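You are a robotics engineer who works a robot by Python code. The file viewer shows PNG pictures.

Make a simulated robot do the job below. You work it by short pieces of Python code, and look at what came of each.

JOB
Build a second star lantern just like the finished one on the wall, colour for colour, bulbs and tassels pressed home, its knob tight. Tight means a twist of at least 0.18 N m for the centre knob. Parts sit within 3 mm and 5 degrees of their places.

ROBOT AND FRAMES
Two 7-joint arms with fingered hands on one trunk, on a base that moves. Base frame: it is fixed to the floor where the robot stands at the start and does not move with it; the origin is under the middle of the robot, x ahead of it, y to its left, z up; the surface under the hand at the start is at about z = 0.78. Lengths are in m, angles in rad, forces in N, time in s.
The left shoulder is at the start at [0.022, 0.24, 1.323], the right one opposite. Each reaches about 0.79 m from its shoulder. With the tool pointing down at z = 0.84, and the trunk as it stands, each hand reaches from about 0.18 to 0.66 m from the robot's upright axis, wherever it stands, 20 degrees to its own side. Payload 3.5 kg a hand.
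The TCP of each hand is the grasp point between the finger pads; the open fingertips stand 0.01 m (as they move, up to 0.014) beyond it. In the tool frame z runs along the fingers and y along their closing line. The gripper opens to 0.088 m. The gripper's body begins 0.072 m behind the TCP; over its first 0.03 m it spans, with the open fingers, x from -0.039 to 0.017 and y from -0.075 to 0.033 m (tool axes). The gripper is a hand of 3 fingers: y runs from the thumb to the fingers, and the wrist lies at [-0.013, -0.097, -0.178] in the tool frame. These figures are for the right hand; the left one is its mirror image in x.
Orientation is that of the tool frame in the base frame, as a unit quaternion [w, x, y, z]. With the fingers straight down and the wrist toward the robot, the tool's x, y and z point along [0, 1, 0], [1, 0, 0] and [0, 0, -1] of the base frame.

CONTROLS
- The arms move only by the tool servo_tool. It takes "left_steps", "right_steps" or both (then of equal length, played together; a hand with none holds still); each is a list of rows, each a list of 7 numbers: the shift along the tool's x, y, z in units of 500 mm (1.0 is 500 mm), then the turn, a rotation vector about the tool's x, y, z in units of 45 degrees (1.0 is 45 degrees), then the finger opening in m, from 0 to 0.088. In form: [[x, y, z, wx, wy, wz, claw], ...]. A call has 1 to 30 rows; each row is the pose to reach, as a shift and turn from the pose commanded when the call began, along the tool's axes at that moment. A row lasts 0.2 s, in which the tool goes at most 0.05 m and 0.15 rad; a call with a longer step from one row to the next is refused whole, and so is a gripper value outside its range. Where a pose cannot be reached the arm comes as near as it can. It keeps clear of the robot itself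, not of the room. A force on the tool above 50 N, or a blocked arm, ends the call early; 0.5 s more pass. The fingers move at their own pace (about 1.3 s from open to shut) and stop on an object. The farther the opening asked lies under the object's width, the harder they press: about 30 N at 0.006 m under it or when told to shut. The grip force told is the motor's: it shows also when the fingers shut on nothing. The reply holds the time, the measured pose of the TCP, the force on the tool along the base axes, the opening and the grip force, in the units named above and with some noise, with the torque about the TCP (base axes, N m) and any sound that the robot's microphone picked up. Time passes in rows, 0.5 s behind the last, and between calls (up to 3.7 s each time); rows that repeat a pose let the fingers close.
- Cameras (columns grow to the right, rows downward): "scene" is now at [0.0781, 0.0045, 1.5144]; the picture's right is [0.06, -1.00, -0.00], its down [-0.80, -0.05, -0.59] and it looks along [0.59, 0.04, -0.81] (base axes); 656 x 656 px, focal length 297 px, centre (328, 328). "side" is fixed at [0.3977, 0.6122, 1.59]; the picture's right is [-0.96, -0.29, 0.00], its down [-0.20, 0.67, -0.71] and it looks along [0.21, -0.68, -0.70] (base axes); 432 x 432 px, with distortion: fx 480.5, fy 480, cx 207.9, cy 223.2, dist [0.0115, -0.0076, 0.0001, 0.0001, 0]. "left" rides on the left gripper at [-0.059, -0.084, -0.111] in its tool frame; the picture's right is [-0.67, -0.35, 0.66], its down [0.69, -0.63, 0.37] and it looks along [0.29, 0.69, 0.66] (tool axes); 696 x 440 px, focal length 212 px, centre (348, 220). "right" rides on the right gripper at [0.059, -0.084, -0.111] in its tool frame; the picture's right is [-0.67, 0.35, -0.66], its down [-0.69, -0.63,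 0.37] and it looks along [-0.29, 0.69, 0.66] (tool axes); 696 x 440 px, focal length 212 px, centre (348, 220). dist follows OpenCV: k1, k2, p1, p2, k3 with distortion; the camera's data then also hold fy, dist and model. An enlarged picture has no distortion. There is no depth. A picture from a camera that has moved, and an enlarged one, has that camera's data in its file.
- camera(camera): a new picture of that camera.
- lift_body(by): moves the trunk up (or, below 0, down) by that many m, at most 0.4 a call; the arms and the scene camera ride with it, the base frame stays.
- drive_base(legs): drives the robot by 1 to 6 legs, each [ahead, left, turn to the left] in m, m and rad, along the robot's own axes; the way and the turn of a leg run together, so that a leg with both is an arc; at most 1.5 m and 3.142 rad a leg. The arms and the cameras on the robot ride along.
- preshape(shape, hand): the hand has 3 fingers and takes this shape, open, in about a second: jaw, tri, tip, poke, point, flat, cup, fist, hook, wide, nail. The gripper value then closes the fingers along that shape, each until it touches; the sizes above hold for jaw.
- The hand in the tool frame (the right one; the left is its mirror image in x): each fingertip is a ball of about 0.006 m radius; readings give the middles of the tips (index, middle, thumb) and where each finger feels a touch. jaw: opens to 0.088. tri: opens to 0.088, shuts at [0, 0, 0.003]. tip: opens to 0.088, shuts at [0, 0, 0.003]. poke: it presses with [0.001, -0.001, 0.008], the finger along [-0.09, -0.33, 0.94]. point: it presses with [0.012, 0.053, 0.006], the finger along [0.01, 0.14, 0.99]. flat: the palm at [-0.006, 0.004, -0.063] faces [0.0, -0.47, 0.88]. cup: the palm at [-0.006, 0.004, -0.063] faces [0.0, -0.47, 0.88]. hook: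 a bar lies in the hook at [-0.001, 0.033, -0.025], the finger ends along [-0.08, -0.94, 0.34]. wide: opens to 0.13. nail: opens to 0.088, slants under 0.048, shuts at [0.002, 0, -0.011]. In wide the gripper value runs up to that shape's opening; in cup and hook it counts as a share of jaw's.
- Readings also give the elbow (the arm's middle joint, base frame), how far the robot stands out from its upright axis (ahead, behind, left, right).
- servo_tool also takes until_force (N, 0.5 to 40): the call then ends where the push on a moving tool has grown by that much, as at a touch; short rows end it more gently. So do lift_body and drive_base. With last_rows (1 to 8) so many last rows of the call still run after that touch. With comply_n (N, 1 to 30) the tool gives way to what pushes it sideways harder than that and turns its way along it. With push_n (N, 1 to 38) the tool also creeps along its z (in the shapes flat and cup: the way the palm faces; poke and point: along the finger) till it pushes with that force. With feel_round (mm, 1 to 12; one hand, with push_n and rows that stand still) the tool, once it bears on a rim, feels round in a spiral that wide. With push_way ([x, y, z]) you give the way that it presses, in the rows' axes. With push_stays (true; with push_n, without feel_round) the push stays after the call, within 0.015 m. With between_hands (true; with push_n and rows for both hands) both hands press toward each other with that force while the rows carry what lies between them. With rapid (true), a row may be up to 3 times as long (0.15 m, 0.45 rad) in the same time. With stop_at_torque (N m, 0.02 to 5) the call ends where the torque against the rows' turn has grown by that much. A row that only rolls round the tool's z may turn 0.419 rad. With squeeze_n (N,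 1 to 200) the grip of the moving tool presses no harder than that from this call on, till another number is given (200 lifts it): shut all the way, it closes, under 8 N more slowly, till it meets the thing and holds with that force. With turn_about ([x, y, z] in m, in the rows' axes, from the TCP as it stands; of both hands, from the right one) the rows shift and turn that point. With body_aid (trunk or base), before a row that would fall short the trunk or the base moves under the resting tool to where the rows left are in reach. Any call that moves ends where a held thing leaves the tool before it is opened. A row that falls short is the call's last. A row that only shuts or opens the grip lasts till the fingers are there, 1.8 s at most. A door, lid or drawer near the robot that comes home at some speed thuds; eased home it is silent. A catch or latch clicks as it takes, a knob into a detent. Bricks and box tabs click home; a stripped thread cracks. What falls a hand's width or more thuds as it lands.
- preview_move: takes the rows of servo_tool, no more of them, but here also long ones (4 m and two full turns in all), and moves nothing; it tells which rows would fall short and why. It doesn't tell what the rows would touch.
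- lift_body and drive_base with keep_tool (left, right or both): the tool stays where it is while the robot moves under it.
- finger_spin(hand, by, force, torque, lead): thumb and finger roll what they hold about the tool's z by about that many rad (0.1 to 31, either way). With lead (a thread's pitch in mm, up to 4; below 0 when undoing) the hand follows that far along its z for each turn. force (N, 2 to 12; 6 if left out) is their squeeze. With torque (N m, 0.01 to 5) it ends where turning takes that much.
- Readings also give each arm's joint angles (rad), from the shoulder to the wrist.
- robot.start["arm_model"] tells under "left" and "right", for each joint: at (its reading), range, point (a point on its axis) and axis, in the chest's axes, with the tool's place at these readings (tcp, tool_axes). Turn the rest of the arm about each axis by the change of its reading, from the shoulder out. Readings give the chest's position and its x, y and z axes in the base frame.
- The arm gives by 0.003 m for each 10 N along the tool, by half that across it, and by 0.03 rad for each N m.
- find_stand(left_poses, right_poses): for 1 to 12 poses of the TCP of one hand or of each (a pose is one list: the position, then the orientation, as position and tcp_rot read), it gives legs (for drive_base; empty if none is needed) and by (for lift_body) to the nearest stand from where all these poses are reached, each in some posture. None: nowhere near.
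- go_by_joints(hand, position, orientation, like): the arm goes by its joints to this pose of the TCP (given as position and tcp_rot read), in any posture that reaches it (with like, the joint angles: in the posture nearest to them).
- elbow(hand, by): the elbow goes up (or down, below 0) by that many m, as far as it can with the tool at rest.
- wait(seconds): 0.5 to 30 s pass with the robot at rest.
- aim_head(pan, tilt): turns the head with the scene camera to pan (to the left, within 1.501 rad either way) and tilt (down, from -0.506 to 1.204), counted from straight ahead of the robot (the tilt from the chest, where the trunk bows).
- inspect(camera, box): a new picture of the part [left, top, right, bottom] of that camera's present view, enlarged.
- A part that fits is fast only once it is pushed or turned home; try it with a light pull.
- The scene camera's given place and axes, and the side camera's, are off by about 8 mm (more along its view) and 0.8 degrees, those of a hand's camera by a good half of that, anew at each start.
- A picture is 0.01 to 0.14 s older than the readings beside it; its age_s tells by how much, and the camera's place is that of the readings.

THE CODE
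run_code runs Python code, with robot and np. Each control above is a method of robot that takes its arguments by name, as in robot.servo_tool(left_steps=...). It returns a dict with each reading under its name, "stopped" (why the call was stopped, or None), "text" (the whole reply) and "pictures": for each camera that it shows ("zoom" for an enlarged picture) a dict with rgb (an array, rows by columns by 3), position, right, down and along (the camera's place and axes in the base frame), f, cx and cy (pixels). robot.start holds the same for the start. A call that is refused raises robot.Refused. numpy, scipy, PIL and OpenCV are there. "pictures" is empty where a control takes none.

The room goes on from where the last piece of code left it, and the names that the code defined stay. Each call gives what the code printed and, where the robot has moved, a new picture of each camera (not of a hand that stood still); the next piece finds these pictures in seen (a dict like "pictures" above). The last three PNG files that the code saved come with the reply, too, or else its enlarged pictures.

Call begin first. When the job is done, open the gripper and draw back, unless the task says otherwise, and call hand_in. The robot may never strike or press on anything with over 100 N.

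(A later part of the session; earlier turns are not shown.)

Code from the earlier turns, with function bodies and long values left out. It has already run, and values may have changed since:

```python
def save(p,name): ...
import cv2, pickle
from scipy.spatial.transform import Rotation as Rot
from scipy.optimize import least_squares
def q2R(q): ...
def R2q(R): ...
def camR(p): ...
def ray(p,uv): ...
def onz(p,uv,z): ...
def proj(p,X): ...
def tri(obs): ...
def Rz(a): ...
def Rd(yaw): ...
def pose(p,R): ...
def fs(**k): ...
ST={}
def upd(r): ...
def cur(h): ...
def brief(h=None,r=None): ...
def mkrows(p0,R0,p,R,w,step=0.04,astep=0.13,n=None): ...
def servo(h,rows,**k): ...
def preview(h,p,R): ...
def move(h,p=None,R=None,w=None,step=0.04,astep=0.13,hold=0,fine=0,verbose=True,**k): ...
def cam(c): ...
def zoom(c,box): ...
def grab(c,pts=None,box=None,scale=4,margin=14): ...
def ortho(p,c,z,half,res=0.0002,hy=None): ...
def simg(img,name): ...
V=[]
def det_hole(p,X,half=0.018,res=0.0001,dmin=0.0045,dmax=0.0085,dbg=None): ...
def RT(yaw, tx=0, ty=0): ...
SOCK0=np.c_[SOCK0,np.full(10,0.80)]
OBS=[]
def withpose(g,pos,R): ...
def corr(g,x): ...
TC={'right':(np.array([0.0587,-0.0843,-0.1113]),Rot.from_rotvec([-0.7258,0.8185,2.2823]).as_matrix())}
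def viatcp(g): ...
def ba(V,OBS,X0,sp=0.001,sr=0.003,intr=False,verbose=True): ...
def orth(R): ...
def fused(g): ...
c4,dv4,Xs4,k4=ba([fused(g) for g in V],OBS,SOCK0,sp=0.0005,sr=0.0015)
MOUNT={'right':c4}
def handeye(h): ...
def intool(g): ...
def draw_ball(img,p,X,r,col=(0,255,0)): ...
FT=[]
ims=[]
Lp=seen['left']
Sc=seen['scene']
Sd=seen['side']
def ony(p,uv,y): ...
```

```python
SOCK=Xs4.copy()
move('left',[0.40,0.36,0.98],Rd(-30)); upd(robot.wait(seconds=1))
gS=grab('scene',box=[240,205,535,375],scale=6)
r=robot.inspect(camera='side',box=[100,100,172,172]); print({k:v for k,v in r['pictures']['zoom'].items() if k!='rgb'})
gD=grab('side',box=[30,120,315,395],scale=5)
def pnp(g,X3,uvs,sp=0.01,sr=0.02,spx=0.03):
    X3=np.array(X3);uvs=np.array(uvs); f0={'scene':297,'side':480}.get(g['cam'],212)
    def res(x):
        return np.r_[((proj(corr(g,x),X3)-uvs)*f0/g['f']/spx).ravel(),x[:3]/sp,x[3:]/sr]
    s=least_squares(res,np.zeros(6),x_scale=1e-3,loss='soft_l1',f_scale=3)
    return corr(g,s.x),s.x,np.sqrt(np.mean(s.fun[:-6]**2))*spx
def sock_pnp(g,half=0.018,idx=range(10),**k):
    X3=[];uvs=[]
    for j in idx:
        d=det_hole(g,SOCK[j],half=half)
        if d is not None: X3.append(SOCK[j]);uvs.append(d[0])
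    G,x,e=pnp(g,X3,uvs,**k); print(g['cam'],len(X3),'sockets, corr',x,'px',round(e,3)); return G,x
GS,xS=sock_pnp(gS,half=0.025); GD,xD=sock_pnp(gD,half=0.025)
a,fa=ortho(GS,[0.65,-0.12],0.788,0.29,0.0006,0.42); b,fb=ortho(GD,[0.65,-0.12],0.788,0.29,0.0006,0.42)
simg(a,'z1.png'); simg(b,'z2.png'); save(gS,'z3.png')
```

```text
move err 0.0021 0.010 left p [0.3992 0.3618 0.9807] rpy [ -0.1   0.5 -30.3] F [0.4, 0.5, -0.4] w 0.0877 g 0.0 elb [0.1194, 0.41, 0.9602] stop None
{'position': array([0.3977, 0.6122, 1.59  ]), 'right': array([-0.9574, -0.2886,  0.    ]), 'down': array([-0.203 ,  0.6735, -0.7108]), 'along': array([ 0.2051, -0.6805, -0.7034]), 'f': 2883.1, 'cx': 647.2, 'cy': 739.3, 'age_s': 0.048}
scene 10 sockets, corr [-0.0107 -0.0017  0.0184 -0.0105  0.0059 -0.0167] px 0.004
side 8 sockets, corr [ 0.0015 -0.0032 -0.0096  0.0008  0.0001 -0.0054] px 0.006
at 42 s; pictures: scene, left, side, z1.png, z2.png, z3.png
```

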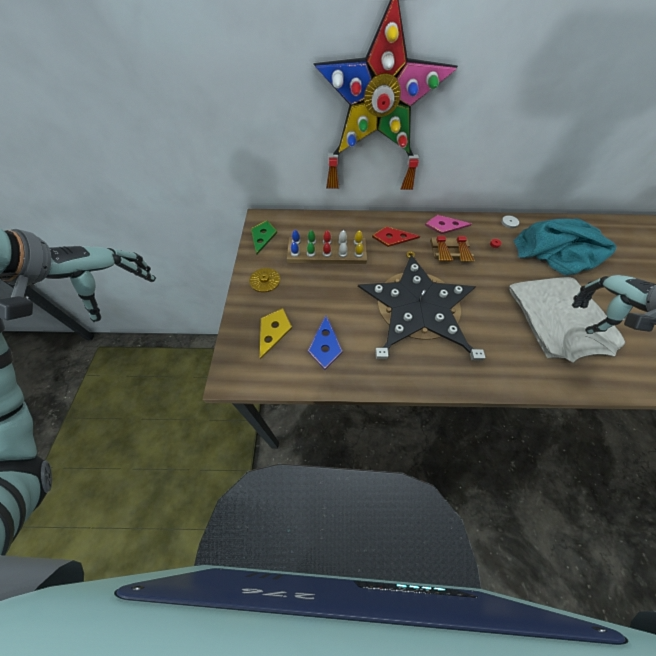

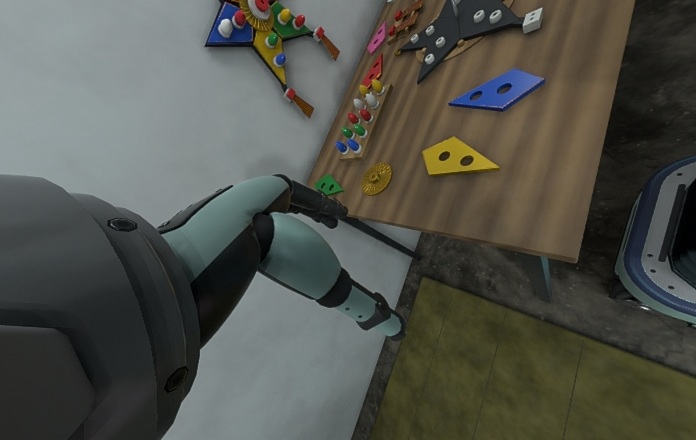

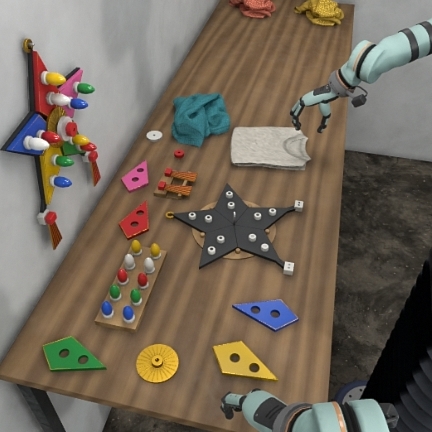

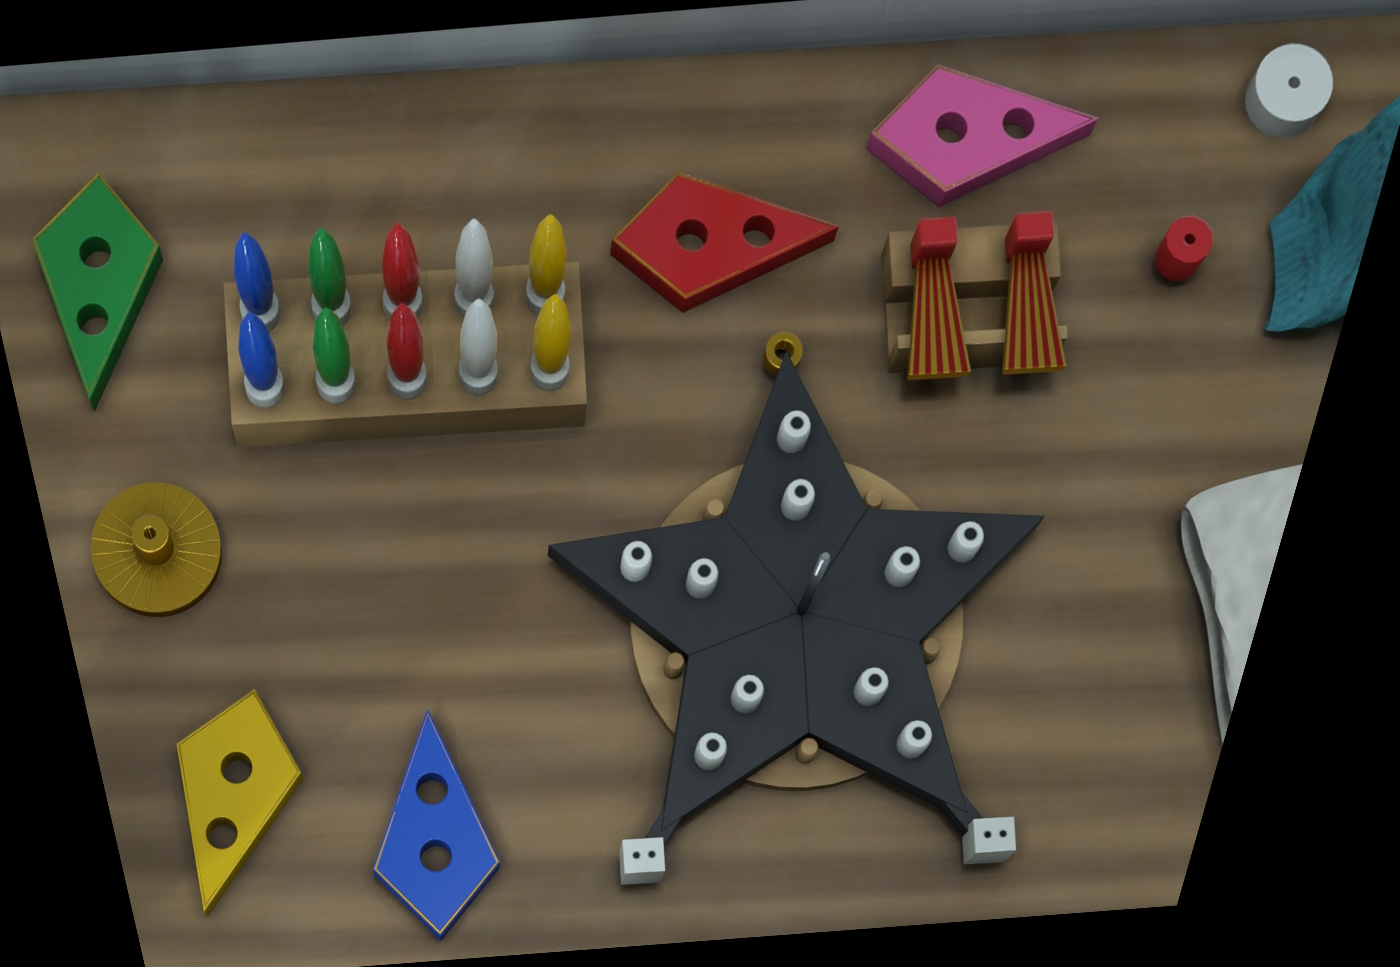

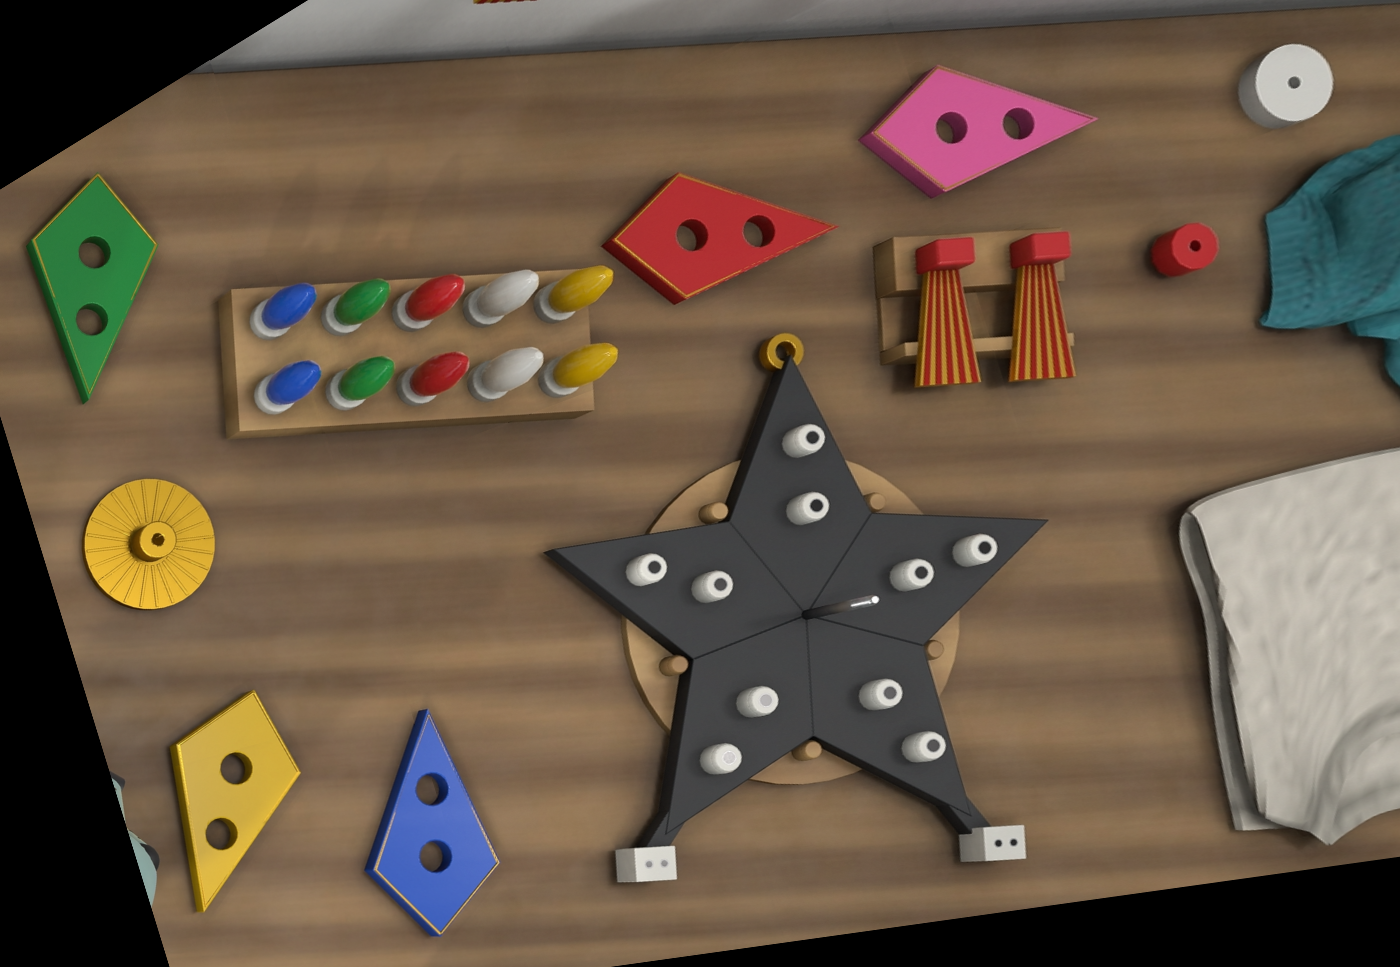

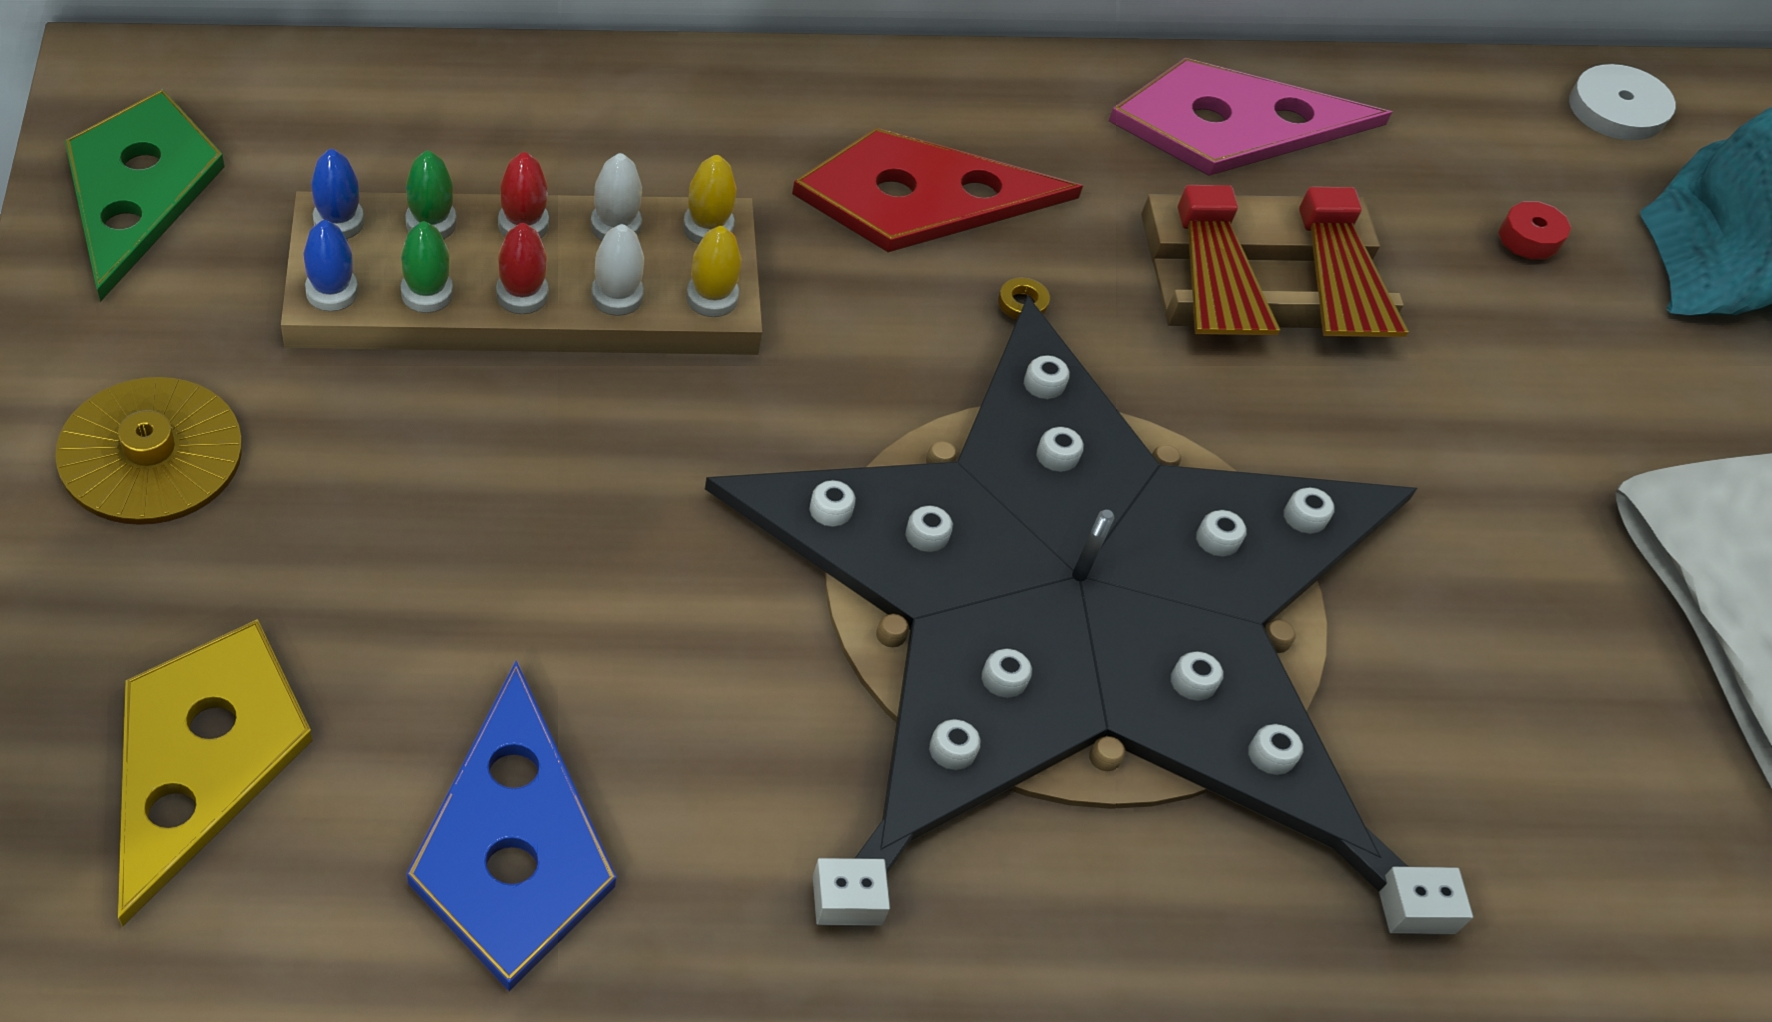

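```python
def tri2(A,B):
    return tri([(GS,proj(GS,fa(*A))[0]),(GD,proj(GD,fb(*B))[0])])
for n,(A,B) in dict(posttop=((824,556),(875,599)),postbase=((802,611),(805,614)),tipR=((1044,516),(1048,520)),tipL=((549,546),(553,550)),ts1a=((636,855),(649,864)),ts1b=((652,854),(664,863)),ts2a=((988,834),(998,843)),ts2b=((1003,833),(1013,842)),washer=((1294,82),(1294,82)),knob=((1189,239),(1195,245)),ros=((150,533),(158,540)),rosdisc=((156,546),(150,543)),redbot=((683,311),(675,304)),pinkbot=((940,205),(931,197)),rackTL=((224,283),(231,290)),rackBL=((233,425),(239,432)),rackBR=((587,404),(594,410)),rackbot=((236,446),(227,438)),bulbtip=((550,215),(611,270)),bulbtip2=((555,295),(616,347)),tasA=((918,220),(933,240)),tasA2=((957,246),(974,263)),tasB=((1053,212),(1070,232)),tailA=((908,374),(919,386)),tailA2=((970,371),(981,383)),peg=((808,747),(813,748)),block=((891,232),(893,238))).items():
    X,e=tri2(A,B); print(n,X,round(e[0]*1000,2))
for n,pts in dict(green=[(98,175),(33,242),(156,244),(90,402),(95,252),(92,319)],red=[(615,240),(680,173),(684,297),(838,226),(692,234),(759,231)],pink=[(873,133),(938,66),(944,192),(1098,119),(951,127),(1018,123)],yellow=[(254,690),(177,745),(300,773),(204,911),(236,768),(221,833)],blue=[(440,935),(374,869),(499,862),(428,710),(436,856),(432,789)]).items():
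    X=np.array([fa(*q) for q in pts]); ax=X[3]-X[0]; L=np.linalg.norm(ax); ax/=L; nn=np.array([-ax[1],ax[0],0])
    print(n,X[4],round(np.degrees(np.arctan2(ax[1],ax[0])),1),((X-X[4])@ax*1000).round(1),((X-X[4])@nn*1000).round(1))
a1,_=ortho(GS,[0.42,-0.18],0.80,0.03,0.0002,0.13); simg(a1,'z1.png')
simg(gD['rgb'],'z2.png')
```

```text
posttop [ 0.5699 -0.1789  0.8323] 0.35
postbase [ 0.5707 -0.1804  0.791 ] 0.08
tipR [ 0.6265 -0.3243  0.7922] 0.0
tipL [ 0.6089 -0.0293  0.7917] 0.16
ts1a [ 0.4209 -0.08    0.7991] 0.01
ts1b [ 0.4217 -0.0895  0.7986] 0.14
ts2a [ 0.4335 -0.2874  0.7985] 0.15
ts2b [ 0.4341 -0.2962  0.7986] 0.13
washer [ 0.8905 -0.4767  0.788 ] 0.0
knob [ 0.7897 -0.4095  0.7939] 0.16
ros [0.6143 0.2078 0.7941] 0.33
rosdisc [0.6152 0.2075 0.784 ] 0.24
redbot [ 0.7605 -0.1115  0.7811] 0.08
pinkbot [ 0.826  -0.268   0.7799] 0.26
rackTL [0.7634 0.164  0.7935] 0.28
rackBL [0.6791 0.1588 0.7932] 0.51
rackBR [ 0.6915 -0.0518  0.7939] 0.01
rackbot [0.6791 0.1597 0.7809] 0.28
bulbtip [ 0.7551 -0.0267  0.8355] 0.23
bulbtip2 [ 0.7116 -0.0296  0.8352] 0.41
tasA [ 0.7881 -0.2433  0.8042] 0.49
tasA2 [ 0.7741 -0.2667  0.8039] 0.21
tasB [ 0.7917 -0.3216  0.8056] 0.02
tailA [ 0.7039 -0.24    0.7991] 0.13
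tailA2 [ 0.7056 -0.2765  0.7992] 0.08
peg [ 0.4901 -0.1844  0.7911] 0.57
block [ 0.7955 -0.2329  0.7917] 0.53
green [0.7885 0.2427 0.788 ] 178.0 [-46.2  -4.7  -6.1  90.    0.   40.2] [  0.2 -37.4  36.4   0.2   0.   -0.4]
red [ 0.7993 -0.1155  0.788 ] -86.4 [-46.3  -4.9  -7.2  87.7   0.   40.2] [ -0.7  37.  -37.4  -0.7   0.   -0.7]
pink [ 0.8635 -0.2709  0.788 ] -86.4 [-46.9  -5.5  -6.6  88.3   0.   40.3] [ -0.7  37.  -38.7  -0.7   0.   -0.1]
yellow [0.4789 0.1581 0.788 ] 167.3 [-48.   -5.6  -5.5  87.9   0.   40. ] [  0.2 -37.6  38.1   0.2   0.   -0.2]
blue [0.4261 0.0381 0.788 ] 3.1 [-47.5  -5.8  -5.6  87.7   0.   40.3] [  0.1  37.6 -37.6   0.1   0.    0.3]
at 42 s; pictures: z1.png, z2.png
```

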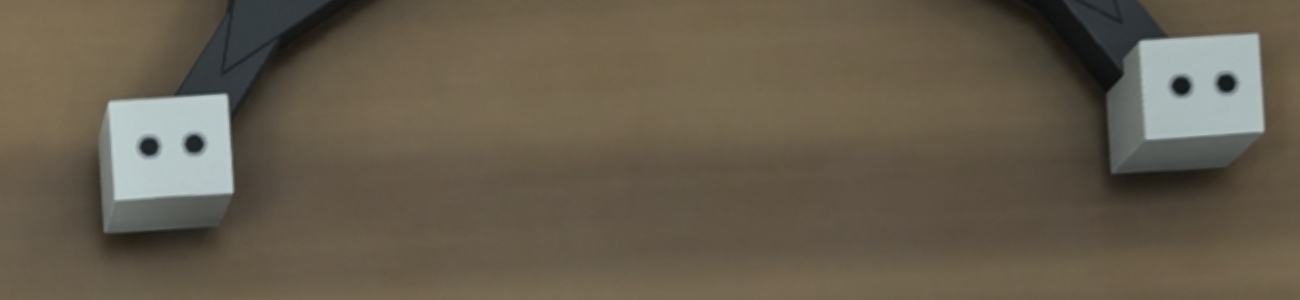

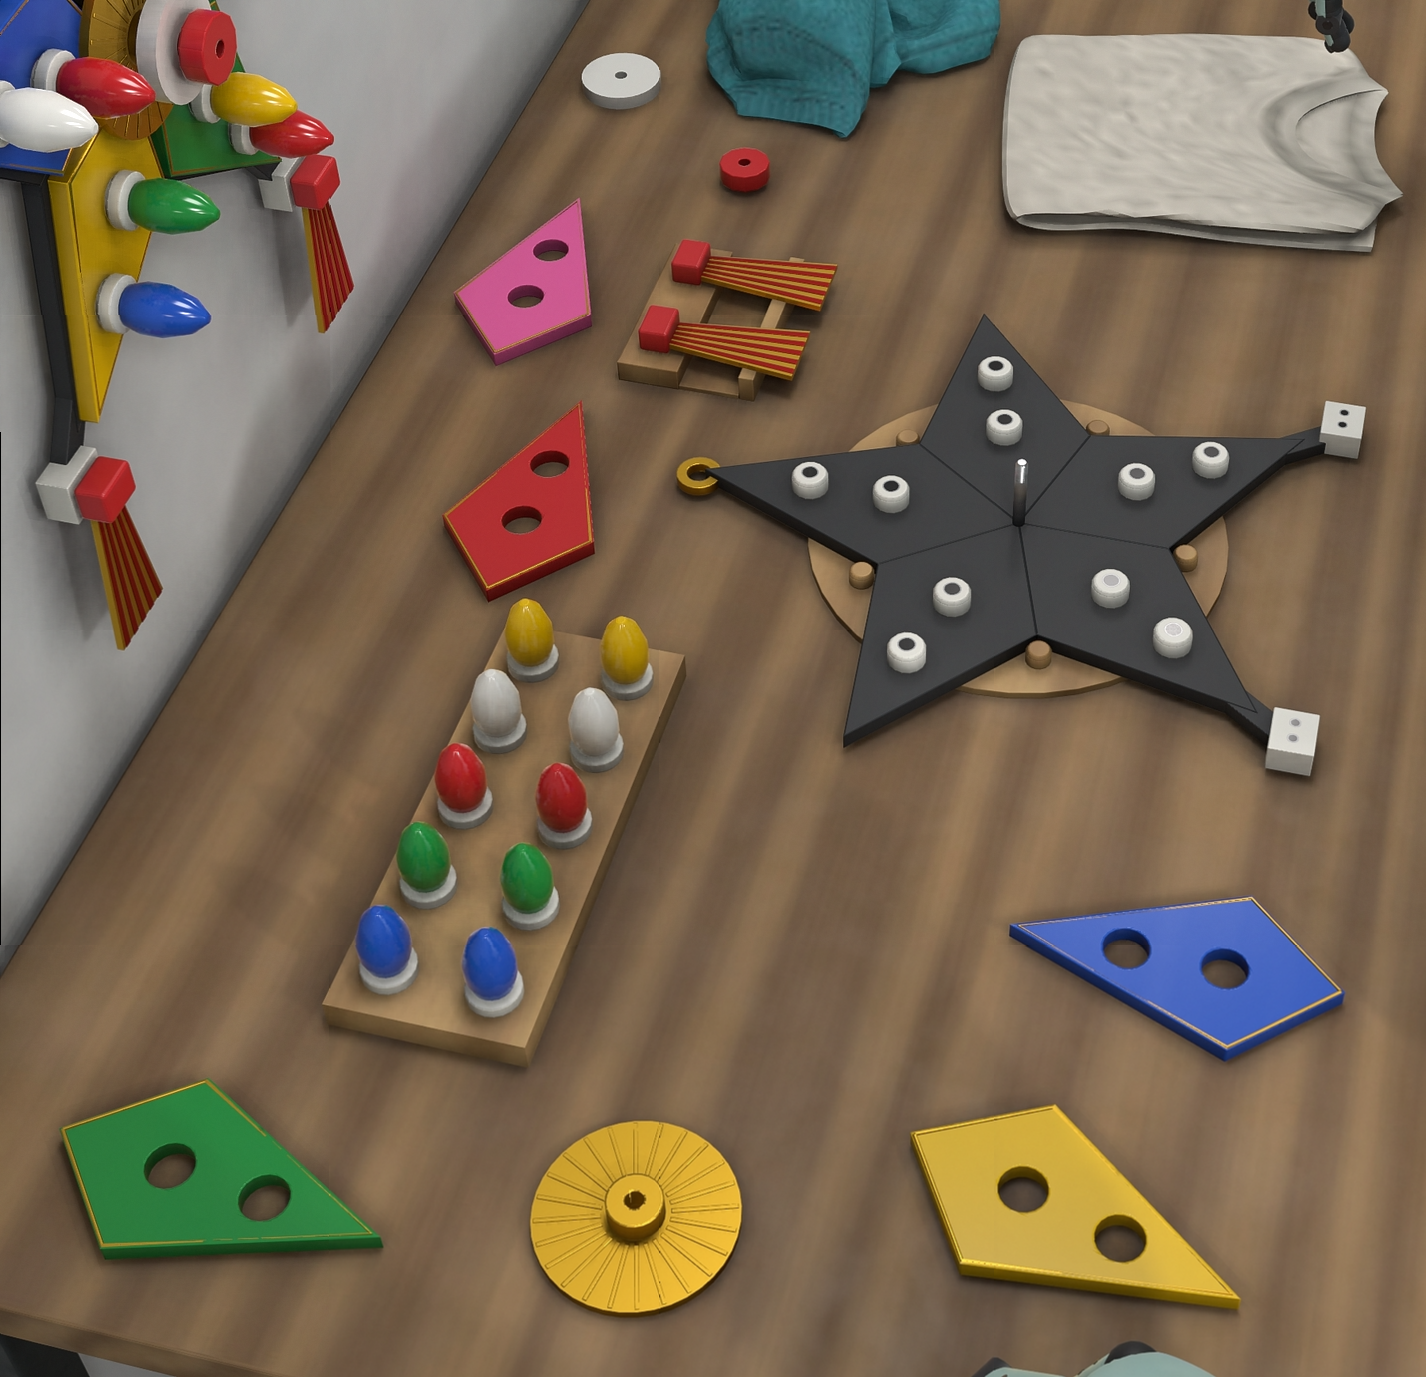

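```python
gS2=grab('scene',box=[305,0,465,200],scale=4); GS2=corr(gS2,xS)
gD2=grab('side',box=[0,30,110,255],scale=4); GD2=corr(gD2,xD)
simg(np.hstack([GS2['rgb'],np.pad(GD2['rgb'],((0,max(0,GS2['rgb'].shape[0]-GD2['rgb'].shape[0])),(0,0),(0,0)))[:GS2['rgb'].shape[0]]]) if GS2['rgb'].shape[0]>=GD2['rgb'].shape[0] else np.hstack([np.pad(GS2['rgb'],((0,GD2['rgb'].shape[0]-GS2['rgb'].shape[0]),(0,0),(0,0))),GD2['rgb']]),'z1.png')
print(GS2['rgb'].shape,GD2['rgb'].shape)
for uv in [(47,23),(900,34),(1700,46)]: print(onz(GS,uv,0.78))
for uv in [(0,972),(300,455),(585,5)]: print(onz(GD,uv,0.78))
for sh in ['tri','tip','nail','jaw']:
    r=upd(robot.preshape(shape=sh,hand='right')); print(sh,ST['right_width'],ST['right_fingertips'])
    for w in [0.07,0.045,0.02]:
        move('right',w=w,hold=3,verbose=False); print('  ',w,ST['right_width'],ST['right_fingertips'])
```

```text
(800, 656, 3) (900, 440, 3)
[0.8917 0.3117 0.78  ]
[ 0.9187 -0.1227  0.78  ]
[ 0.9427 -0.5306  0.78  ]
[0.9019 0.1813 0.78  ]
[ 0.9263 -0.1322  0.78  ]
[ 0.9444 -0.5514  0.78  ]
tri 0.0823 [[0.0079, 0.0481, 0.0029], [-0.0072, 0.0498, 0.0034], [-0.0001, -0.0501, 0.0007]]
   0.07 0.0717 [[0.0071, 0.0417, 0.0028], [-0.0072, 0.0415, 0.0028], [-0.0001, -0.0421, 0.003]]
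   0.045 0.0445 [[0.0077, 0.0291, 0.0031], [-0.0071, 0.0296, 0.0024], [0.0004, -0.0291, 0.0019]]
   0.02 0.02 [[0.0065, 0.0155, 0.0041], [-0.007, 0.0162, 0.0036], [0.0006, -0.0157, 0.0022]]
tip 0.0783 [[-0.0004, 0.0461, 0.0029], [-0.0072, -0.0026, -0.0378], [-0.0006, -0.0491, 0.0011]]
   0.07 0.0753 [[0.0001, 0.0369, 0.0041], [-0.0072, -0.0029, -0.0396], [-0.0008, -0.0421, 0.003]]
   0.045 0.0435 [[0.0007, 0.0287, 0.0022], [-0.0062, -0.0035, -0.0392], [0.0, -0.029, 0.0025]]
   0.02 0.0176 [[0.0, 0.015, 0.0028], [-0.0062, -0.0035, -0.0392], [0.0002, -0.0159, 0.0027]]
nail 0.083 [[0.0002, 0.0484, 0.0021], [-0.0062, -0.0035, -0.0392], [0.0, -0.0491, 0.001]]
   0.07 0.0707 [[-0.0009, 0.0351, 0.0038], [-0.0083, -0.0043, -0.0404], [-0.0007, -0.0349, 0.0024]]
   0.045 0.0439 [[0.0003, 0.0272, -0.0111], [-0.0075, -0.0024, -0.039], [-0.0001, -0.029, -0.0106]]
   0.02 0.0195 [[0.0021, 0.0163, -0.0103], [-0.0084, -0.0033, -0.0399], [0.0018, -0.0177, -0.0109]]
jaw 0.0795 [[0.0055, 0.0479, 0.0033], [-0.0089, 0.0437, 0.0043], [0.0008, -0.0491, 0.0023]]
   0.07 0.0698 [[0.0044, 0.0402, 0.003], [-0.0089, 0.0404, 0.0022], [0.0, -0.0422, 0.0023]]
   0.045 0.0441 [[0.0059, 0.028, 0.0025], [-0.009, 0.0283, 0.0026], [0.0003, -0.0299, 0.0023]]
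   0.02 0.0198 [[0.0048, 0.0154, 0.0027], [-0.009, 0.0155, 0.0043], [0.0001, -0.0168, 0.0024]]
at 66 s; pictures: scene, right, side, z1.png
```

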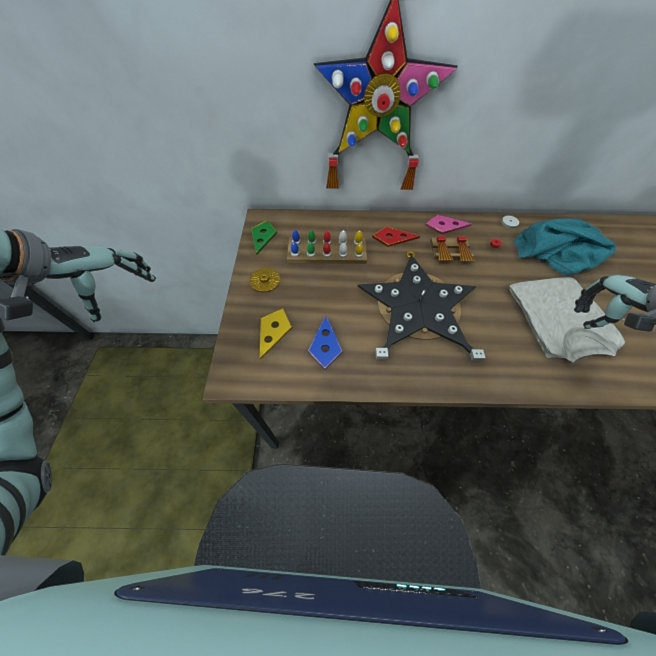

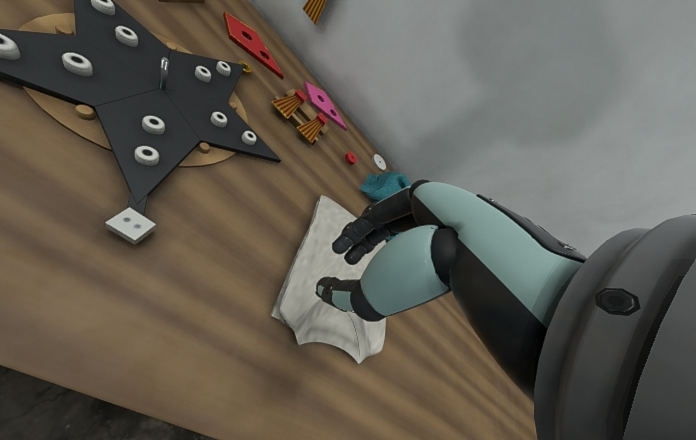

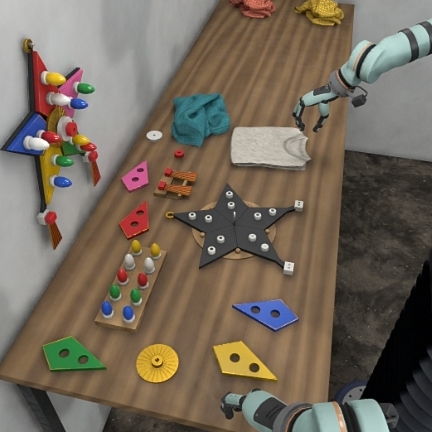

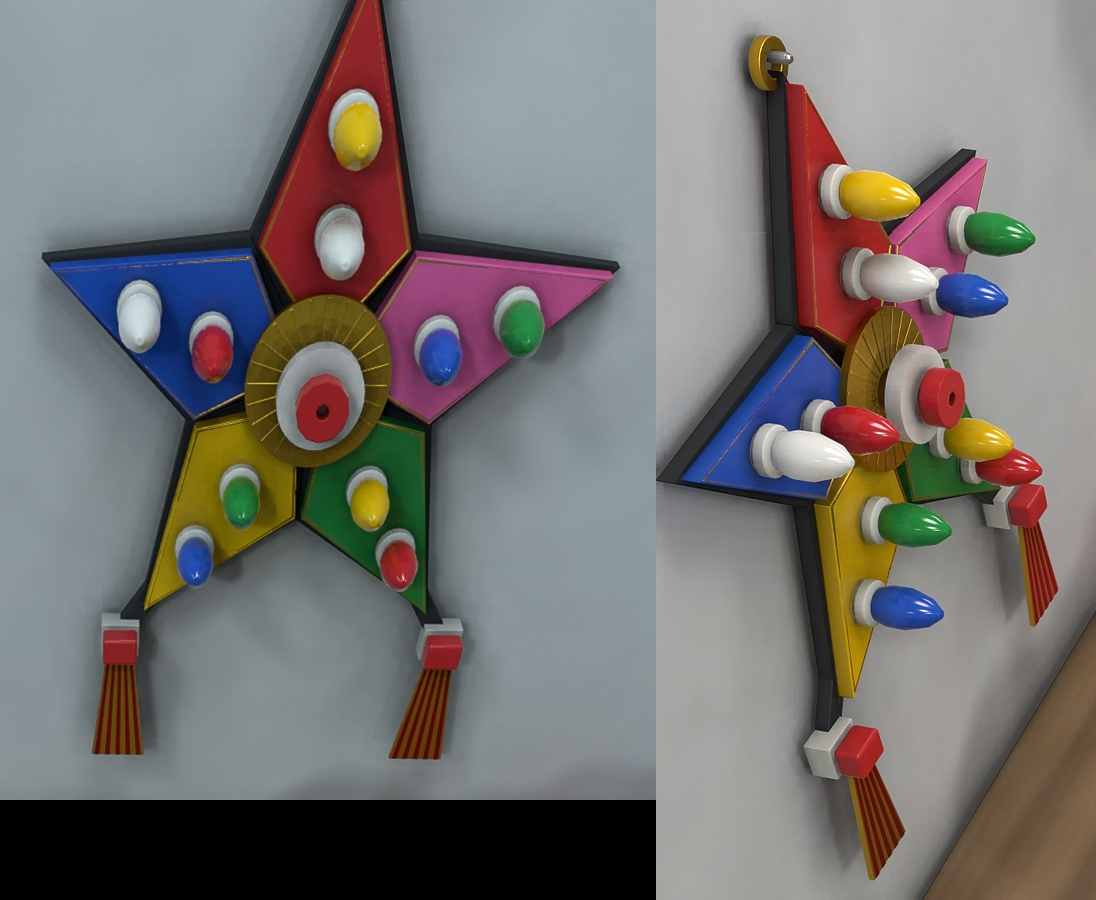

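```python
for n,(A,B) in dict(knob=((322,411),(952,398)),white=((139,345),(853,465)),greenR=((524,352),(1035,238)),blueL=((196,583),(944,617)),redR=((399,588),(1042,470)),tailL=((93,754),(874,879)),tailR=((440,759),(1058,592)),tipR=((614,270),(988,160)),tasR=((442,652),(1033,506))).items():
    print(n,tri([(GS2,A),(GD2,(B[0]-656,B[1]))]))
move('right',w=0.088,hold=5)
lposes=[([0.47,-0.05,0.93],RT(-20)),([0.5,-0.08,0.89],RT(-45)),([0.55,-0.08,0.92],RT(-75)),([0.57,-0.08,0.90],RT(-95)),([0.5,-0.08,0.95],RT(-40,20,0)),([0.47,-0.1,0.89],RT(-25,0,-20)),([0.45,-0.03,0.90],RT(10)),([0.46,-0.1,0.89],RT(-30,-15,10))]
for pp,RR in lposes: preview('left',pp,RR)
```

```text
knob (array([ 0.862 , -0.051 ,  1.0829]), [3.1601556202879876e-06, 3.1601556205121794e-06])
white (array([0.8511, 0.0457, 1.1123]), [0.0002458058301219855, 0.0002458058301219756])
greenR (array([ 0.8611, -0.1477,  1.1136]), [0.001578267263218198, 0.0015782672632180372])
blueL (array([0.8526, 0.0086, 0.9982]), [0.00032141659378852105, 0.0003214165937884584])
redR (array([ 0.8587, -0.1105,  0.9994]), [0.0015184247449809318, 0.001518424744980694])
tailL (array([0.8881, 0.0709, 0.8633]), [9.73990212415273e-05, 9.739902124141884e-05])
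tailR (array([ 0.9022, -0.1704,  0.8625]), [0.0008883761555077267, 0.0008883761555077425])
tipR (array([ 0.9065, -0.1909,  1.1304]), [0.0013175236211885836, 0.0013175236211882871])
tasR (array([ 0.8954, -0.1517,  0.941 ]), [0.0005459641252947676, 0.0005459641252949591])
move err 0.0000 0.000 right p [ 0.4492 -0.4182  0.9345] rpy [ 0.  -0.5  0. ] F [-0.2, 0.0, 0.4] w 0.087 g 0.1 elb [0.1016, -0.5373, 1.2069] stop None
every row is in reach
left fingertips at the last pose, as now bent (base frame): [[0.516, -0.072, 0.928], [0.522, -0.059, 0.927], [0.425, -0.034, 0.929]]
every row is in reach
left fingertips at the last pose, as now bent (base frame): [[0.533, -0.119, 0.888], [0.543, -0.11, 0.887], [0.466, -0.046, 0.889]]
every row is in reach
left fingertips at the last pose, as now bent (base frame): [[0.56, -0.129, 0.918], [0.573, -0.127, 0.917], [0.539, -0.032, 0.919]]
left hand would fall short: row 5 (row 5: the arm is stretched; short by 0.004 m and 0.0 rad; the last pose is in reach with the trunk moved by -0.1 m; with body_aid the robot looks for a place from which the rows are in reach)
left fingertips at the last pose, as now bent (base frame): [[0.563, -0.129, 0.898], [0.576, -0.131, 0.897], [0.576, -0.031, 0.899]]
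every row is in reach
left fingertips at the last pose, as now bent (base frame): [[0.533, -0.114, 0.931], [0.543, -0.103, 0.93], [0.465, -0.051, 0.966]]
every row is in reach
left fingertips at the last pose, as now bent (base frame): [[0.514, -0.126, 0.89], [0.52, -0.115, 0.884], [0.426, -0.08, 0.889]]
every row is in reach
left fingertips at the last pose, as now bent (base frame): [[0.501, -0.027, 0.898], [0.499, -0.013, 0.897], [0.402, -0.04, 0.899]]
every row is in reach
left fingertips at the last pose, as now bent (base frame): [[0.5, -0.131, 0.899], [0.508, -0.119, 0.901], [0.421, -0.075, 0.876]]
at 69 s; pictures: scene, right, side
```

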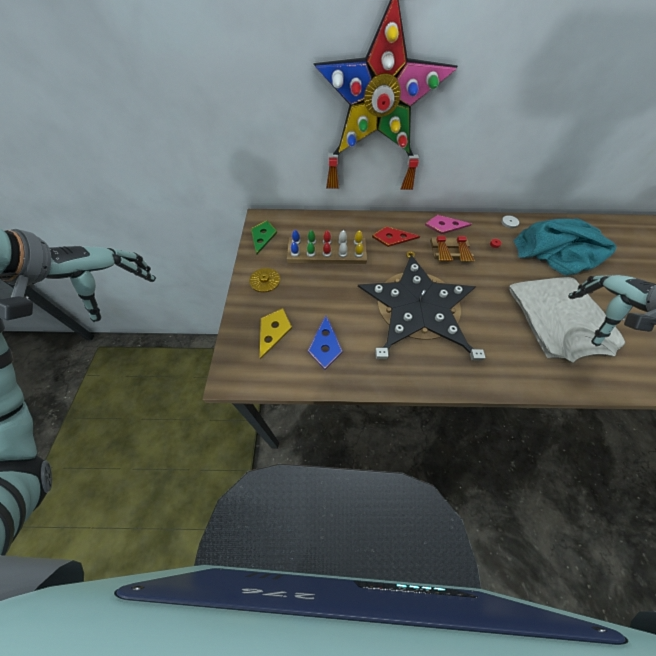

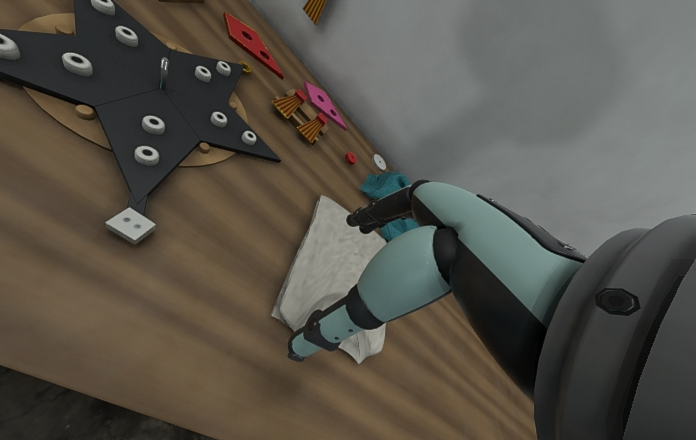

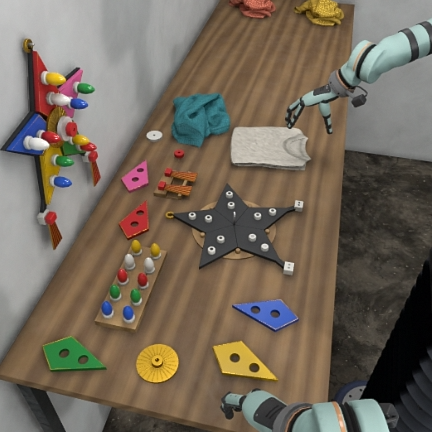

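```python
lposes[3]=([0.54,-0.04,0.90],RT(-90))
VL=[];OBSL=[]
for pp,RR in lposes:
    move('left',pp,RR); upd(robot.wait(seconds=1))
    g=grab('left',SOCK,margin=20,scale=3); n=0
    for j,X in enumerate(SOCK):
        d=det_hole(g,X,half=0.022)
        if d is not None: OBSL.append((len(VL),j,d[0])); n+=1
    VL.append(g); print(n,g['tcp'][1].T@(g['position']-g['tcp'][0]), Rot.from_matrix(g['tcp'][1].T@camR(g)).as_rotvec())
cL,dvL,XsL,_=ba([fused(g) for g in VL],OBSL,SOCK,sp=0.0005,sr=0.0015)
print((XsL-SOCK)*1000)
simg(np.zeros((8,8,3),np.uint8),'z1.png')
```

```text
move err 0.0033 0.005 left p [ 0.4679 -0.0522  0.9286] rpy [  0.    0.3 -20.1] F [0.3, -0.3, 0.8] w 0.0876 g 0.2 elb [0.2815, 0.2421, 1.0031] stop None
10 [-0.059  -0.0845 -0.1108] [-0.7234 -0.8175 -2.2853]
move err 0.0056 0.006 left p [ 0.5047 -0.0774  0.8914] rpy [  0.1  -0.3 -45. ] F [-0.3, 0.7, -0.1] w 0.0876 g 0.0 elb [0.298, 0.246, 1.0219] stop None
9 [-0.0585 -0.0843 -0.1092] [-0.7273 -0.8187 -2.2823]
move err 0.0027 0.005 left p [ 0.5508 -0.0824  0.919 ] rpy [ -0.1  -0.2 -75.1] F [0.1, 0.4, -0.5] w 0.0876 g 0.0 elb [0.3258, 0.2178, 1.076] stop None
8 [-0.0586 -0.0856 -0.1097] [-0.7269 -0.8176 -2.2804]
move err 0.0028 0.004 left p [ 0.5379 -0.0387  0.9013] rpy [  0.2   0.  -90.1] F [-0.7, 0.2, 0.2] w 0.0876 g 0.0 elb [0.3215, 0.2383, 1.0632] stop None
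4 [-0.0589 -0.0862 -0.1103] [-0.723  -0.8142 -2.2825]
move err 0.0017 0.004 left p [ 0.4991 -0.079   0.949 ] rpy [  0.1  19.9 -39.8] F [-0.6, 0.1, -0.5] w 0.0876 g 0.1 elb [0.3435, 0.2018, 1.1208] stop None
9 [-0.0585 -0.0834 -0.1107] [-0.7232 -0.8143 -2.2842]
move err 0.0011 0.007 left p [ 0.4707 -0.0992  0.8903] rpy [-19.6   0.2 -25. ] F [0.1, 0.1, -0.3] w 0.0876 g 0.0 elb [0.2947, 0.2673, 1.0188] stop None
7 [-0.0588 -0.0838 -0.111 ] [-0.7269 -0.8186 -2.2806]
move err 0.0017 0.010 left p [ 0.4497 -0.0316  0.9003] rpy [-0.4  0.3  9.7] F [0.1, -0.2, 0.7] w 0.0876 g 0.0 elb [0.2766, 0.2324, 0.9983] stop None
10 [-0.0584 -0.084  -0.1107] [-0.7235 -0.818  -2.2847]
move err 0.0026 0.009 left p [ 0.4622 -0.1013  0.8904] rpy [ 10.9 -14.9 -32.7] F [0.1, -0.4, 0.0] w 0.0876 g 0.0 elb [0.3166, 0.2478, 1.0527] stop None
10 [-0.0579 -0.0864 -0.1102] [-0.7273 -0.8186 -2.2829]
px rms 0.009435386769054593 mount [-0.0011  0.0009 -0.0021 -0.0045 -0.0033  0.0019] intr []
[[-0.5127  0.2359  0.4529  0.028  -0.377   0.4907]
 [ 0.3145 -0.5784  0.0261 -0.11   -0.6687 -0.3305]
 [ 0.5926  0.4384 -0.7244  0.5775  0.8505  0.2264]
 [-0.2663  0.116   0.4326 -0.7197 -0.3383  0.6578]
 [-0.4872 -0.4733  0.1427 -0.0051 -0.3225 -0.0288]
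 [ 0.834   0.0787 -0.0637  0.4326  0.1978 -0.5552]
 [-0.1548 -0.0556 -0.0636 -0.3705 -0.4155 -0.457 ]
 [-0.3308  0.2472 -0.2238  0.0098  0.9584  0.0642]]
[[ 0.672  -0.1734  0.8002]
 [ 0.6319 -0.1757  0.8003]
 [ 0.5925 -0.2369  0.8003]
 [ 0.607  -0.2741  0.8002]
 [ 0.522  -0.2183  0.8005]
 [ 0.4911 -0.2436  0.8005]
 [ 0.5178 -0.1457  0.8005]
 [ 0.4842 -0.1241  0.8007]
 [ 0.5857 -0.1193  0.8005]
 [ 0.5959 -0.0807  0.8004]]
[[-0.5818  0.1108 -2.0007]
 [-0.524   0.2465 -1.8765]
 [-0.3646  0.7398 -1.9269]
 [-0.5003  0.9512 -1.9726]
 [ 0.0023  0.8626 -1.7316]
 [ 0.1956  1.1269 -1.7367]
 [ 0.1539  0.2678 -1.7309]
 [ 0.4501  0.1452 -1.662 ]
 [-0.2039 -0.0568 -1.7765]
 [-0.1555 -0.3627 -1.7981]]
at 91 s; pictures: scene, left, side, z1.png
```

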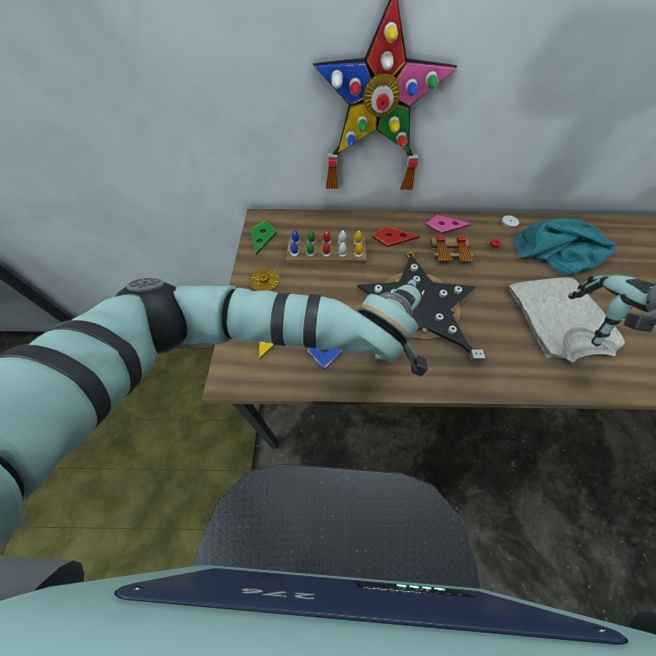

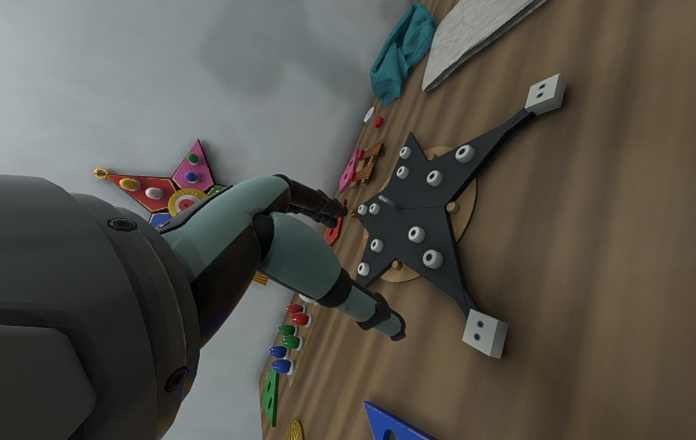

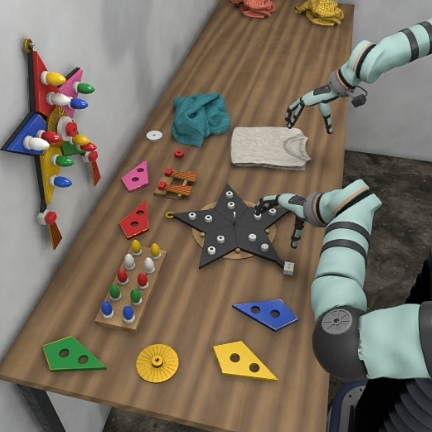

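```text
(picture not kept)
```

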